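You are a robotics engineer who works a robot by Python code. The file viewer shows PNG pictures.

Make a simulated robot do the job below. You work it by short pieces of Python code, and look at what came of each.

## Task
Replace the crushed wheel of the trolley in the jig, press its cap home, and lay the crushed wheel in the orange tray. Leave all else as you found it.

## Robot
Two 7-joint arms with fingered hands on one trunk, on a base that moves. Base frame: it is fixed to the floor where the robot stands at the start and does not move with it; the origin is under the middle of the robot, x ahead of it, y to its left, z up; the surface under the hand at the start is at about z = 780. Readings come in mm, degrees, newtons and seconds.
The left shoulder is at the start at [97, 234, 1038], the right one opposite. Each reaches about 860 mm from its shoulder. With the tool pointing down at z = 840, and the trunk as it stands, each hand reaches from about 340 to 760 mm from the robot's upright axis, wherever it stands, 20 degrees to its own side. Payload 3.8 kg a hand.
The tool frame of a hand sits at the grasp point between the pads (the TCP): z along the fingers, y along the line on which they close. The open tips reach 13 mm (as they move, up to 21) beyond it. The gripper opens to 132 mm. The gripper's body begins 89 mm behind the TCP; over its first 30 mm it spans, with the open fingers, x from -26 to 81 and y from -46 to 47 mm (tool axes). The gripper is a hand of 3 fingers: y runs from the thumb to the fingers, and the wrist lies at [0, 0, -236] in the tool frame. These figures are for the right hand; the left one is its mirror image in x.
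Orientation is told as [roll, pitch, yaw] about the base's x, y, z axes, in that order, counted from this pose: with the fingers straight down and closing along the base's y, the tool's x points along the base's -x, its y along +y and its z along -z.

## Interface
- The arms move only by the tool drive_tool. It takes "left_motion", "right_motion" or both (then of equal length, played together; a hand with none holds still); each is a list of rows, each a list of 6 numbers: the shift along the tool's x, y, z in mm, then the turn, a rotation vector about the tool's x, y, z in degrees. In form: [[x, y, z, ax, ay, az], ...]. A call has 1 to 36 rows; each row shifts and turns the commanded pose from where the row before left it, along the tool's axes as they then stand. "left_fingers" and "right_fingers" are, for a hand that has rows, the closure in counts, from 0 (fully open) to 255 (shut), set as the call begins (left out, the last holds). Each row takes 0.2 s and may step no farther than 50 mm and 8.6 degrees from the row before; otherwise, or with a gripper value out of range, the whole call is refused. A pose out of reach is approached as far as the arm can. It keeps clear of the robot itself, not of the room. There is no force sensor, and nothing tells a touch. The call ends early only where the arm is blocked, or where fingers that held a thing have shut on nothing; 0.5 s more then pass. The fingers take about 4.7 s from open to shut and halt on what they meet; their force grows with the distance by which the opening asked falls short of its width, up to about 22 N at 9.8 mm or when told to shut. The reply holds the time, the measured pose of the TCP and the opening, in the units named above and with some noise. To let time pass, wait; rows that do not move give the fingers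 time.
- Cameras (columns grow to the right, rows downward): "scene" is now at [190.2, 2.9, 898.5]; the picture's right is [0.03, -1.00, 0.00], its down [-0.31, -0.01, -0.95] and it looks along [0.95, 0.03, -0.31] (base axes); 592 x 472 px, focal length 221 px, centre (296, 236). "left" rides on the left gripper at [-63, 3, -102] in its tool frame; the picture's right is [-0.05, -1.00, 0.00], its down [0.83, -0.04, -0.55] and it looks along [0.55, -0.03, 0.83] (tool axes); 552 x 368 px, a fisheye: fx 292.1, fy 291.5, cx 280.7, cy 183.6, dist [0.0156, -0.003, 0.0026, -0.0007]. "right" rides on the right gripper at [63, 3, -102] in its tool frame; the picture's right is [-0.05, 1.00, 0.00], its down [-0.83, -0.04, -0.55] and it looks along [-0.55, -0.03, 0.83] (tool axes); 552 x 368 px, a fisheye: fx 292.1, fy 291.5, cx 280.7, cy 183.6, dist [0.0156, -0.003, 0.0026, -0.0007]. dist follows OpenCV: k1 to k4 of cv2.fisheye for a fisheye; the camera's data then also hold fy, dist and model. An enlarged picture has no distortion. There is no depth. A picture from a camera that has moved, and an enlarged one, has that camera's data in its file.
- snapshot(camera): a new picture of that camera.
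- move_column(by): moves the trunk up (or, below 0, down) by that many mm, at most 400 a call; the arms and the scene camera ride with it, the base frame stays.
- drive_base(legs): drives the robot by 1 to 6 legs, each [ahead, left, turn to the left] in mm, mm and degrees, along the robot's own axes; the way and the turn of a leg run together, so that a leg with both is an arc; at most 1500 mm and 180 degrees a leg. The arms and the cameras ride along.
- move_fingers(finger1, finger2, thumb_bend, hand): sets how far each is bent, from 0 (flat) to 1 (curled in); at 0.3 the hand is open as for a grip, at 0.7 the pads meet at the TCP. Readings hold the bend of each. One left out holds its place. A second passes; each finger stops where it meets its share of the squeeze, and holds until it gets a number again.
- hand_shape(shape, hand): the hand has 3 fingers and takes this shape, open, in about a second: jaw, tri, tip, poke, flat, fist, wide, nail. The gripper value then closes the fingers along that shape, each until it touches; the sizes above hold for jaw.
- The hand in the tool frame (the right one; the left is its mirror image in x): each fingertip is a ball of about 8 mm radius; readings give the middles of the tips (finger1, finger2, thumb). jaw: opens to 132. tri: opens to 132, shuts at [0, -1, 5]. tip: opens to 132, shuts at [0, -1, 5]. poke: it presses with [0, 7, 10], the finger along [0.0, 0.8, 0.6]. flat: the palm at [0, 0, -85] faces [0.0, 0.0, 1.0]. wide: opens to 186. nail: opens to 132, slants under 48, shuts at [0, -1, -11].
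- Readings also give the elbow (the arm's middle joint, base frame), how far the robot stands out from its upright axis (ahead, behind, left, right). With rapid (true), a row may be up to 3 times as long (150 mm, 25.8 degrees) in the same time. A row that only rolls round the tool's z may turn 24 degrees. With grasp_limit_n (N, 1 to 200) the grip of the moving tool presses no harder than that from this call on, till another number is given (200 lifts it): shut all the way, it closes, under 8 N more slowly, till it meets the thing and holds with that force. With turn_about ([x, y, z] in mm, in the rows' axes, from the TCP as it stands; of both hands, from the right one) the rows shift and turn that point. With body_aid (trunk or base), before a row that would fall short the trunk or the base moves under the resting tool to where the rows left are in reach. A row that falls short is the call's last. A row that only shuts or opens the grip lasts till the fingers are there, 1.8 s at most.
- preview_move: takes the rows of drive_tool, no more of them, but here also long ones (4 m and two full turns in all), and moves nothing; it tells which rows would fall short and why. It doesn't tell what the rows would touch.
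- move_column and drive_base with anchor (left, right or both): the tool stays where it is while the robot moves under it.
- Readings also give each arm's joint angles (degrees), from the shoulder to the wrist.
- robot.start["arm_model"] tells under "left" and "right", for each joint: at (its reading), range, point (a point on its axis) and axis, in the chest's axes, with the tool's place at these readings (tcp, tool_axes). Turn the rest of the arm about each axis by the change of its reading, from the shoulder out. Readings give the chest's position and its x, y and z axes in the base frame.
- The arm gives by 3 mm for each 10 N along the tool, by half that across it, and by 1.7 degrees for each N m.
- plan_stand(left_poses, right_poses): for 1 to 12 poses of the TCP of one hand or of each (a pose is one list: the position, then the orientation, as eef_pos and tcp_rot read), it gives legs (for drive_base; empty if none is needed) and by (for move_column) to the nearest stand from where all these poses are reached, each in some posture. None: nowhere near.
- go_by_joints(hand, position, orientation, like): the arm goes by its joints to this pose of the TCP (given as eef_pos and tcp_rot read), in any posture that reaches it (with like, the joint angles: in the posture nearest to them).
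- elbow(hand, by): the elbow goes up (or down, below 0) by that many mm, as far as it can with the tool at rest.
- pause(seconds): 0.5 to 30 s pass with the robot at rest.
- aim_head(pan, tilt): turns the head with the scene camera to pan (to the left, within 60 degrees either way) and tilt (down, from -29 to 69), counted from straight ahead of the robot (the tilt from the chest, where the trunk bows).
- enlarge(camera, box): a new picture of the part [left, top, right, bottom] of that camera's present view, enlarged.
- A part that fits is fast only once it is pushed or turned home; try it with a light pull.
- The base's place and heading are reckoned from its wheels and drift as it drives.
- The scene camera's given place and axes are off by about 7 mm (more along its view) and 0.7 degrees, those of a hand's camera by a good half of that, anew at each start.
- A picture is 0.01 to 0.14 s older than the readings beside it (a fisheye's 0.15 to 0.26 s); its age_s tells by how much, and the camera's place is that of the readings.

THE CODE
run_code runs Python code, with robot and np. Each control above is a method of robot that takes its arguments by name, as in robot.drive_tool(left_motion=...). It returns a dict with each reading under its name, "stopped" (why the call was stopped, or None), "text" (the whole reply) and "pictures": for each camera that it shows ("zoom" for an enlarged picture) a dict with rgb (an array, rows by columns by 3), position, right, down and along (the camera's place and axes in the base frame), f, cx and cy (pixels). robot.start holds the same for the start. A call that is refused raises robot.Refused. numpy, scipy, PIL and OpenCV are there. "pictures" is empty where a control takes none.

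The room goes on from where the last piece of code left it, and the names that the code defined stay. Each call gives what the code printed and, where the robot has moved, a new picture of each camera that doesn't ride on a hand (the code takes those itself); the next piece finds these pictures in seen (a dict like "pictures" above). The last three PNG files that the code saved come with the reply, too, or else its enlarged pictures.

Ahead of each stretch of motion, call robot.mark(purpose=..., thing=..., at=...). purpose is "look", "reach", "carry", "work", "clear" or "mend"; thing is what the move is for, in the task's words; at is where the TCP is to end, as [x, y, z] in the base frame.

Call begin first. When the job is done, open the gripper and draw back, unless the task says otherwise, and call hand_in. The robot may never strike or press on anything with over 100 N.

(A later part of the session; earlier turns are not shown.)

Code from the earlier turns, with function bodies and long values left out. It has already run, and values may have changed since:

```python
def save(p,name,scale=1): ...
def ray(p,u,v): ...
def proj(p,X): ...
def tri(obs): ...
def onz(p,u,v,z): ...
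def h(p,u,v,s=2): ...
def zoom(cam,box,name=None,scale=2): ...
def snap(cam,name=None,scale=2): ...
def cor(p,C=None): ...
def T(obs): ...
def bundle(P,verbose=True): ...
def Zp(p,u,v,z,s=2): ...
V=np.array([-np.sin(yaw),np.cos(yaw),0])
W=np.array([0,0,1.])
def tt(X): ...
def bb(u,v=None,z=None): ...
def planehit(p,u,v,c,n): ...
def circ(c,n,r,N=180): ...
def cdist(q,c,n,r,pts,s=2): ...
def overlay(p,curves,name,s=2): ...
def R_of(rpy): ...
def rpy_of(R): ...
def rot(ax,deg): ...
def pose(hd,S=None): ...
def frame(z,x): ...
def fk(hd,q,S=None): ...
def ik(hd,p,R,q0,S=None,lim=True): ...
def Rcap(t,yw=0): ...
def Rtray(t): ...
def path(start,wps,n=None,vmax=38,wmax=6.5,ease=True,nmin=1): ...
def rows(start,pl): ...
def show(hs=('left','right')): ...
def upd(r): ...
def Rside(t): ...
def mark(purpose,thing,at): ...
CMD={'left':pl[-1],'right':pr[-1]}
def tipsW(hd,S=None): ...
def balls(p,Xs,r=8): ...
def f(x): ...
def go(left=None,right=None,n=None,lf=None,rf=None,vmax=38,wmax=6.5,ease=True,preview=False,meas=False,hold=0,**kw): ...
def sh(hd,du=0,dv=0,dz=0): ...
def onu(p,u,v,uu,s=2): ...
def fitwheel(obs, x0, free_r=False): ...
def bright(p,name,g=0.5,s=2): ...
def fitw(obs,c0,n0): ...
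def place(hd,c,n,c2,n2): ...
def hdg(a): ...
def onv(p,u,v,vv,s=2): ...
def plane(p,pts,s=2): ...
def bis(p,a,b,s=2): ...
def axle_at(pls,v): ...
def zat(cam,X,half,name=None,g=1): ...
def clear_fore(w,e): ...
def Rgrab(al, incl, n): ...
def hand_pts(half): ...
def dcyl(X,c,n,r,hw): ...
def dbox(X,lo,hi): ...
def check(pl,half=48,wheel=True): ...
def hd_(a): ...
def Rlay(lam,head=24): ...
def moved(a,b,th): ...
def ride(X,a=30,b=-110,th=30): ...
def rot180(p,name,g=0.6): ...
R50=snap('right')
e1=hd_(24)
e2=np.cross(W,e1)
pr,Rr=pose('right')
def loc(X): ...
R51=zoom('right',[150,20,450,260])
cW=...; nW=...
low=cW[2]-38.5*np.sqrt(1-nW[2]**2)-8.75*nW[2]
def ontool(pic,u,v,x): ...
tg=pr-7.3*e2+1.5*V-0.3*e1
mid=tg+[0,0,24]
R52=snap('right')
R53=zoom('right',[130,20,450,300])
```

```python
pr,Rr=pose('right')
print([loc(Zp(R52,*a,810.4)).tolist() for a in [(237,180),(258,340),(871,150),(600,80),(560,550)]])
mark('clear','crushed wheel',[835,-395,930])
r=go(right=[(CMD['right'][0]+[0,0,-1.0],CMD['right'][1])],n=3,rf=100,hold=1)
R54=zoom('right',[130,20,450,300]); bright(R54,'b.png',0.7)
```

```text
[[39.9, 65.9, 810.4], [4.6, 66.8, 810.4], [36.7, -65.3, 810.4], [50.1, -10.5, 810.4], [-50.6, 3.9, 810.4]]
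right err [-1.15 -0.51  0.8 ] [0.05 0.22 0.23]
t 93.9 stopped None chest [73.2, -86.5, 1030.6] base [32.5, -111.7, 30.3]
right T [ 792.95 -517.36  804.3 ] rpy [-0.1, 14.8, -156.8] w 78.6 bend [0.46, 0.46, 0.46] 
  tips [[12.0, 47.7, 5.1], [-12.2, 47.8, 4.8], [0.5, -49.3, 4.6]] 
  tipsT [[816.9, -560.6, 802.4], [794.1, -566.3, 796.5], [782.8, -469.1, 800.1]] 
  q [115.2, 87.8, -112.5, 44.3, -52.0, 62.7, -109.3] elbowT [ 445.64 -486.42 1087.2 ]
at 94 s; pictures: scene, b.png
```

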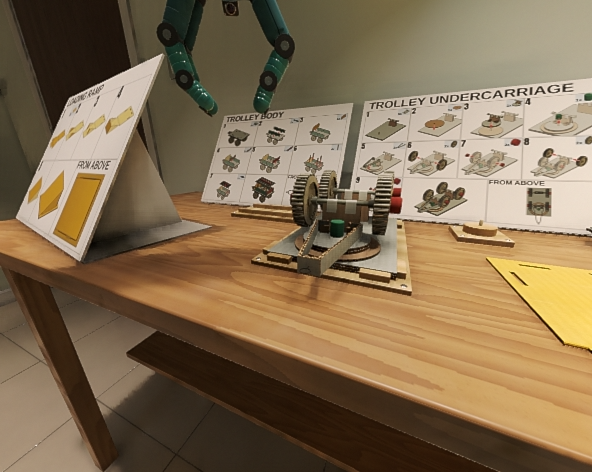

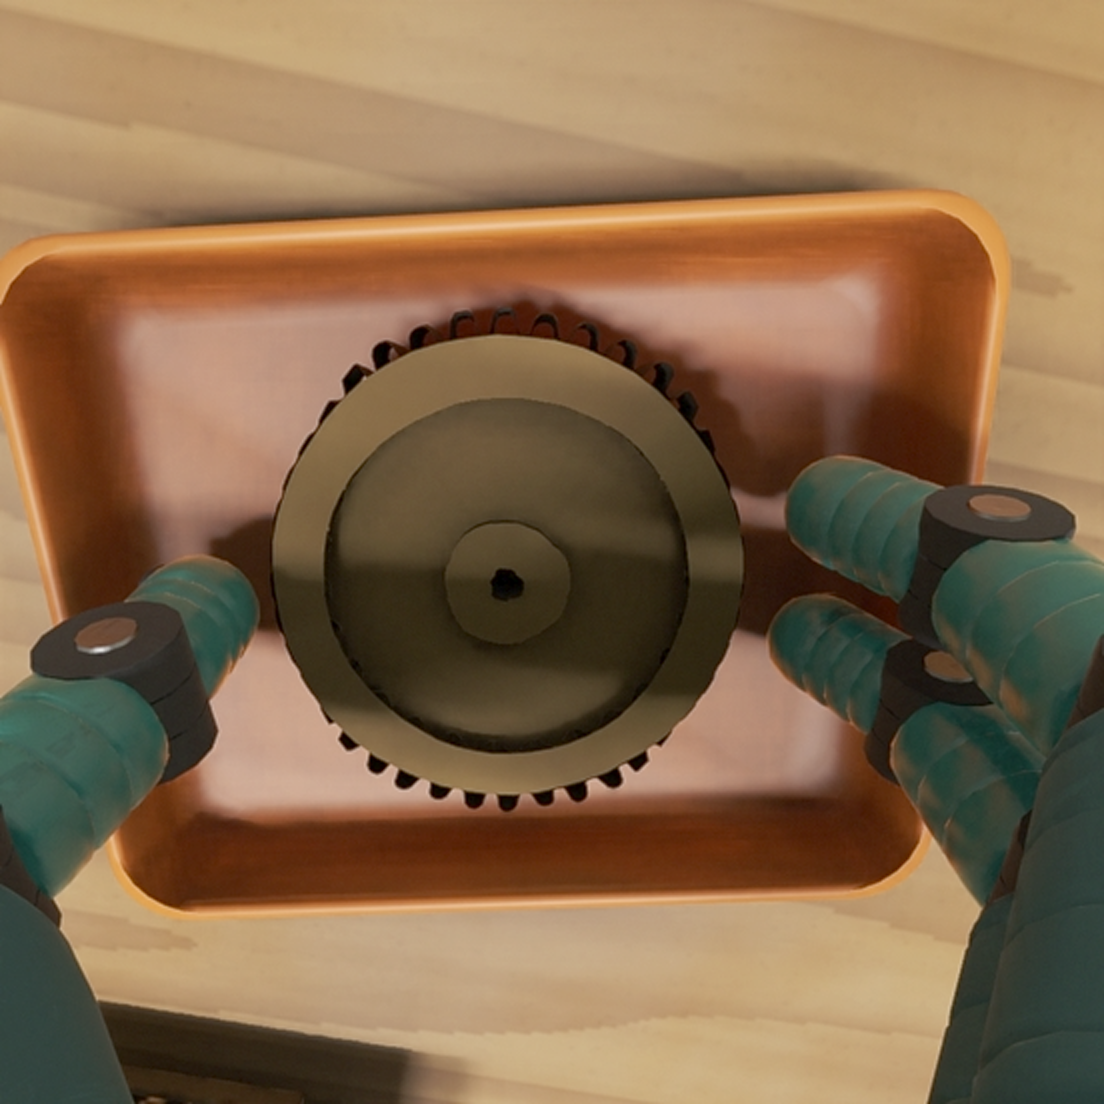

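```python
p0,R0_=CMD['right']
end=np.array([805,-395,945.])
mark('clear','crushed wheel',end)
r=go(right=[(p0+[0,0,45],R0_),(end,R0_)],n=11)
R55=snap('right'); bright(R55,'a.png',0.7)
S55=zat('scene',bb(478,-10,840),55,'b.png',0.8)
L55=snap('left'); bright(L55,'c.png',0.7)
```

```text
right err [-0.21 -0.67  1.8 ] [-0.   0.   0.2]
t 96.6 stopped None chest [73.2, -86.4, 1030.6] base [32.5, -111.7, 30.3]
right T [ 729.46 -521.85  946.8 ] rpy [0.0, 15.0, -156.8] w 78.6 bend [0.46, 0.46, 0.46] 
  tips [[12.0, 47.7, 5.1], [-12.2, 47.8, 4.8], [0.5, -49.3, 4.6]] 
  tipsT [[753.4, -565.1, 945.0], [730.6, -570.8, 939.0], [719.3, -473.6, 942.5]] 
  q [139.6, 104.7, -106.8, 64.4, -74.5, 82.2, -96.3] elbowT [ 373.34 -545.4  1130.4 ]
at 97 s; pictures: scene, a.png, b.png, c.png
```

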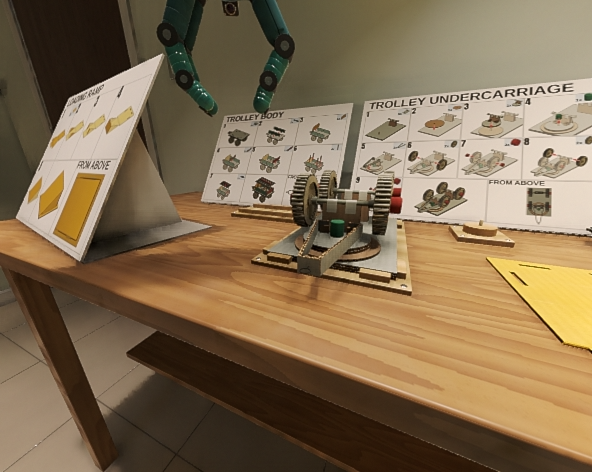

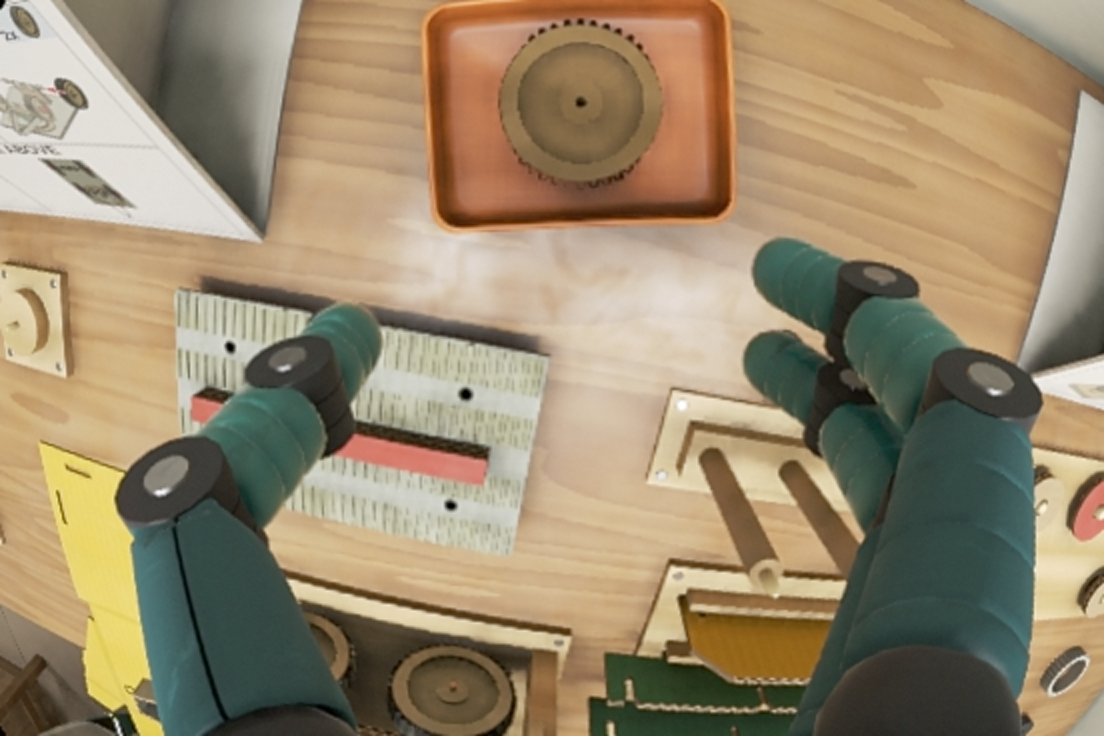

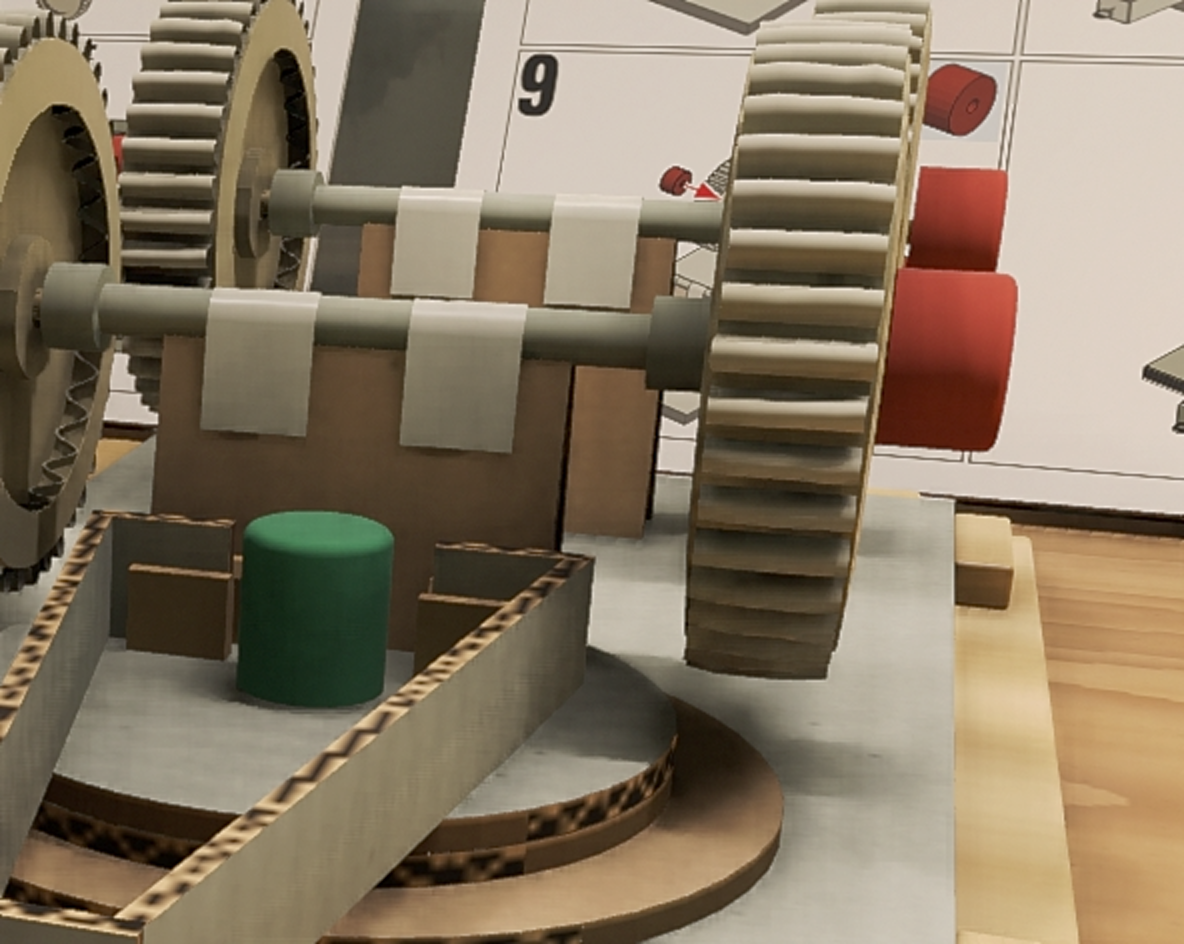

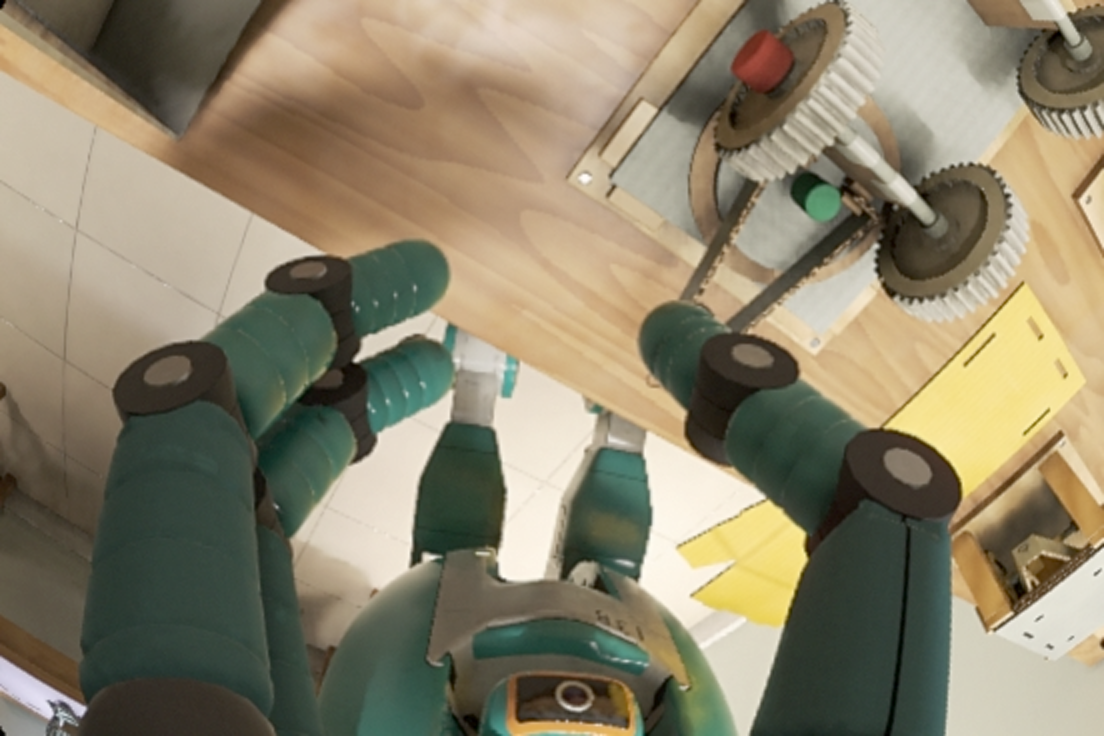

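```python
def onu(pic,u,v,uu):
    a=tt(Zp(pic,u,v,870)); b=tt(Zp(pic,u,v,840)); s_=(uu-a[0])/(b[0]-a[0]); return (a+s_*(b-a)).round(1)
fa=tt(Zp(S55,580,335,849)); ra=tt(Zp(S55,680,219,849)); print(fa,ra)
print('front cap end',onu(S55,1010,360,fa[0]),'far collar',onu(S55,42,305,fa[0]),'near collar',onu(S55,648,342,fa[0]))
print('rear cap end',onu(S55,1004,220,ra[0]),'far collar',onu(S55,270,203,ra[0]))
z=zoom('scene',[230,150,430,310]); bright(z,'a.png',0.8)
```

```text
[516.58  -3.22 849.  ] [638.76  -4.72 849.  ]
front cap end [516.6 -53.3 849.9] far collar [516.6  69.4 847.5] near collar [516.6 -11.6 848.8]
rear cap end [638.8 -55.4 851.8] far collar [638.8  67.3 847.6]
at 97 s; pictures: a.png
```

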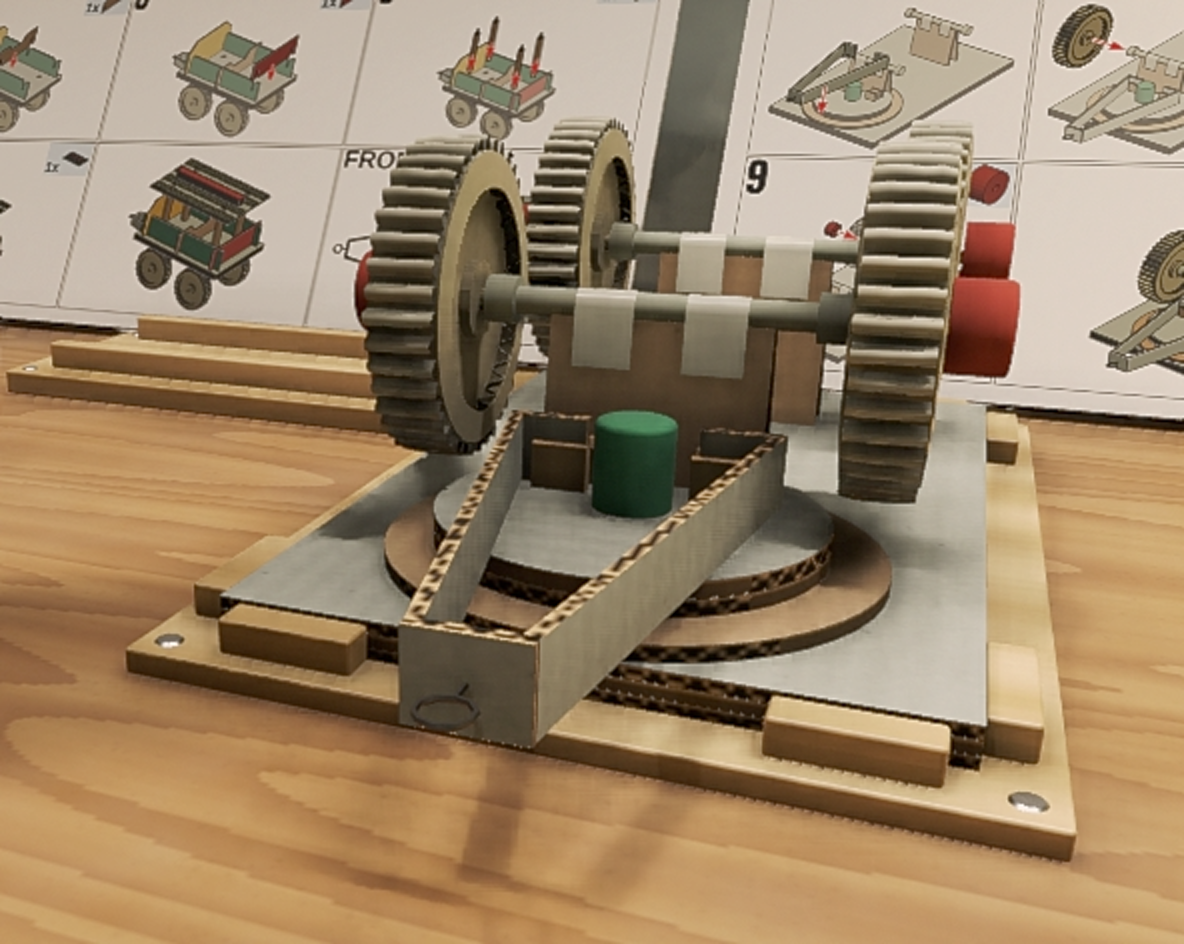

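Request:
hand_in()

```text
Handed in.
```

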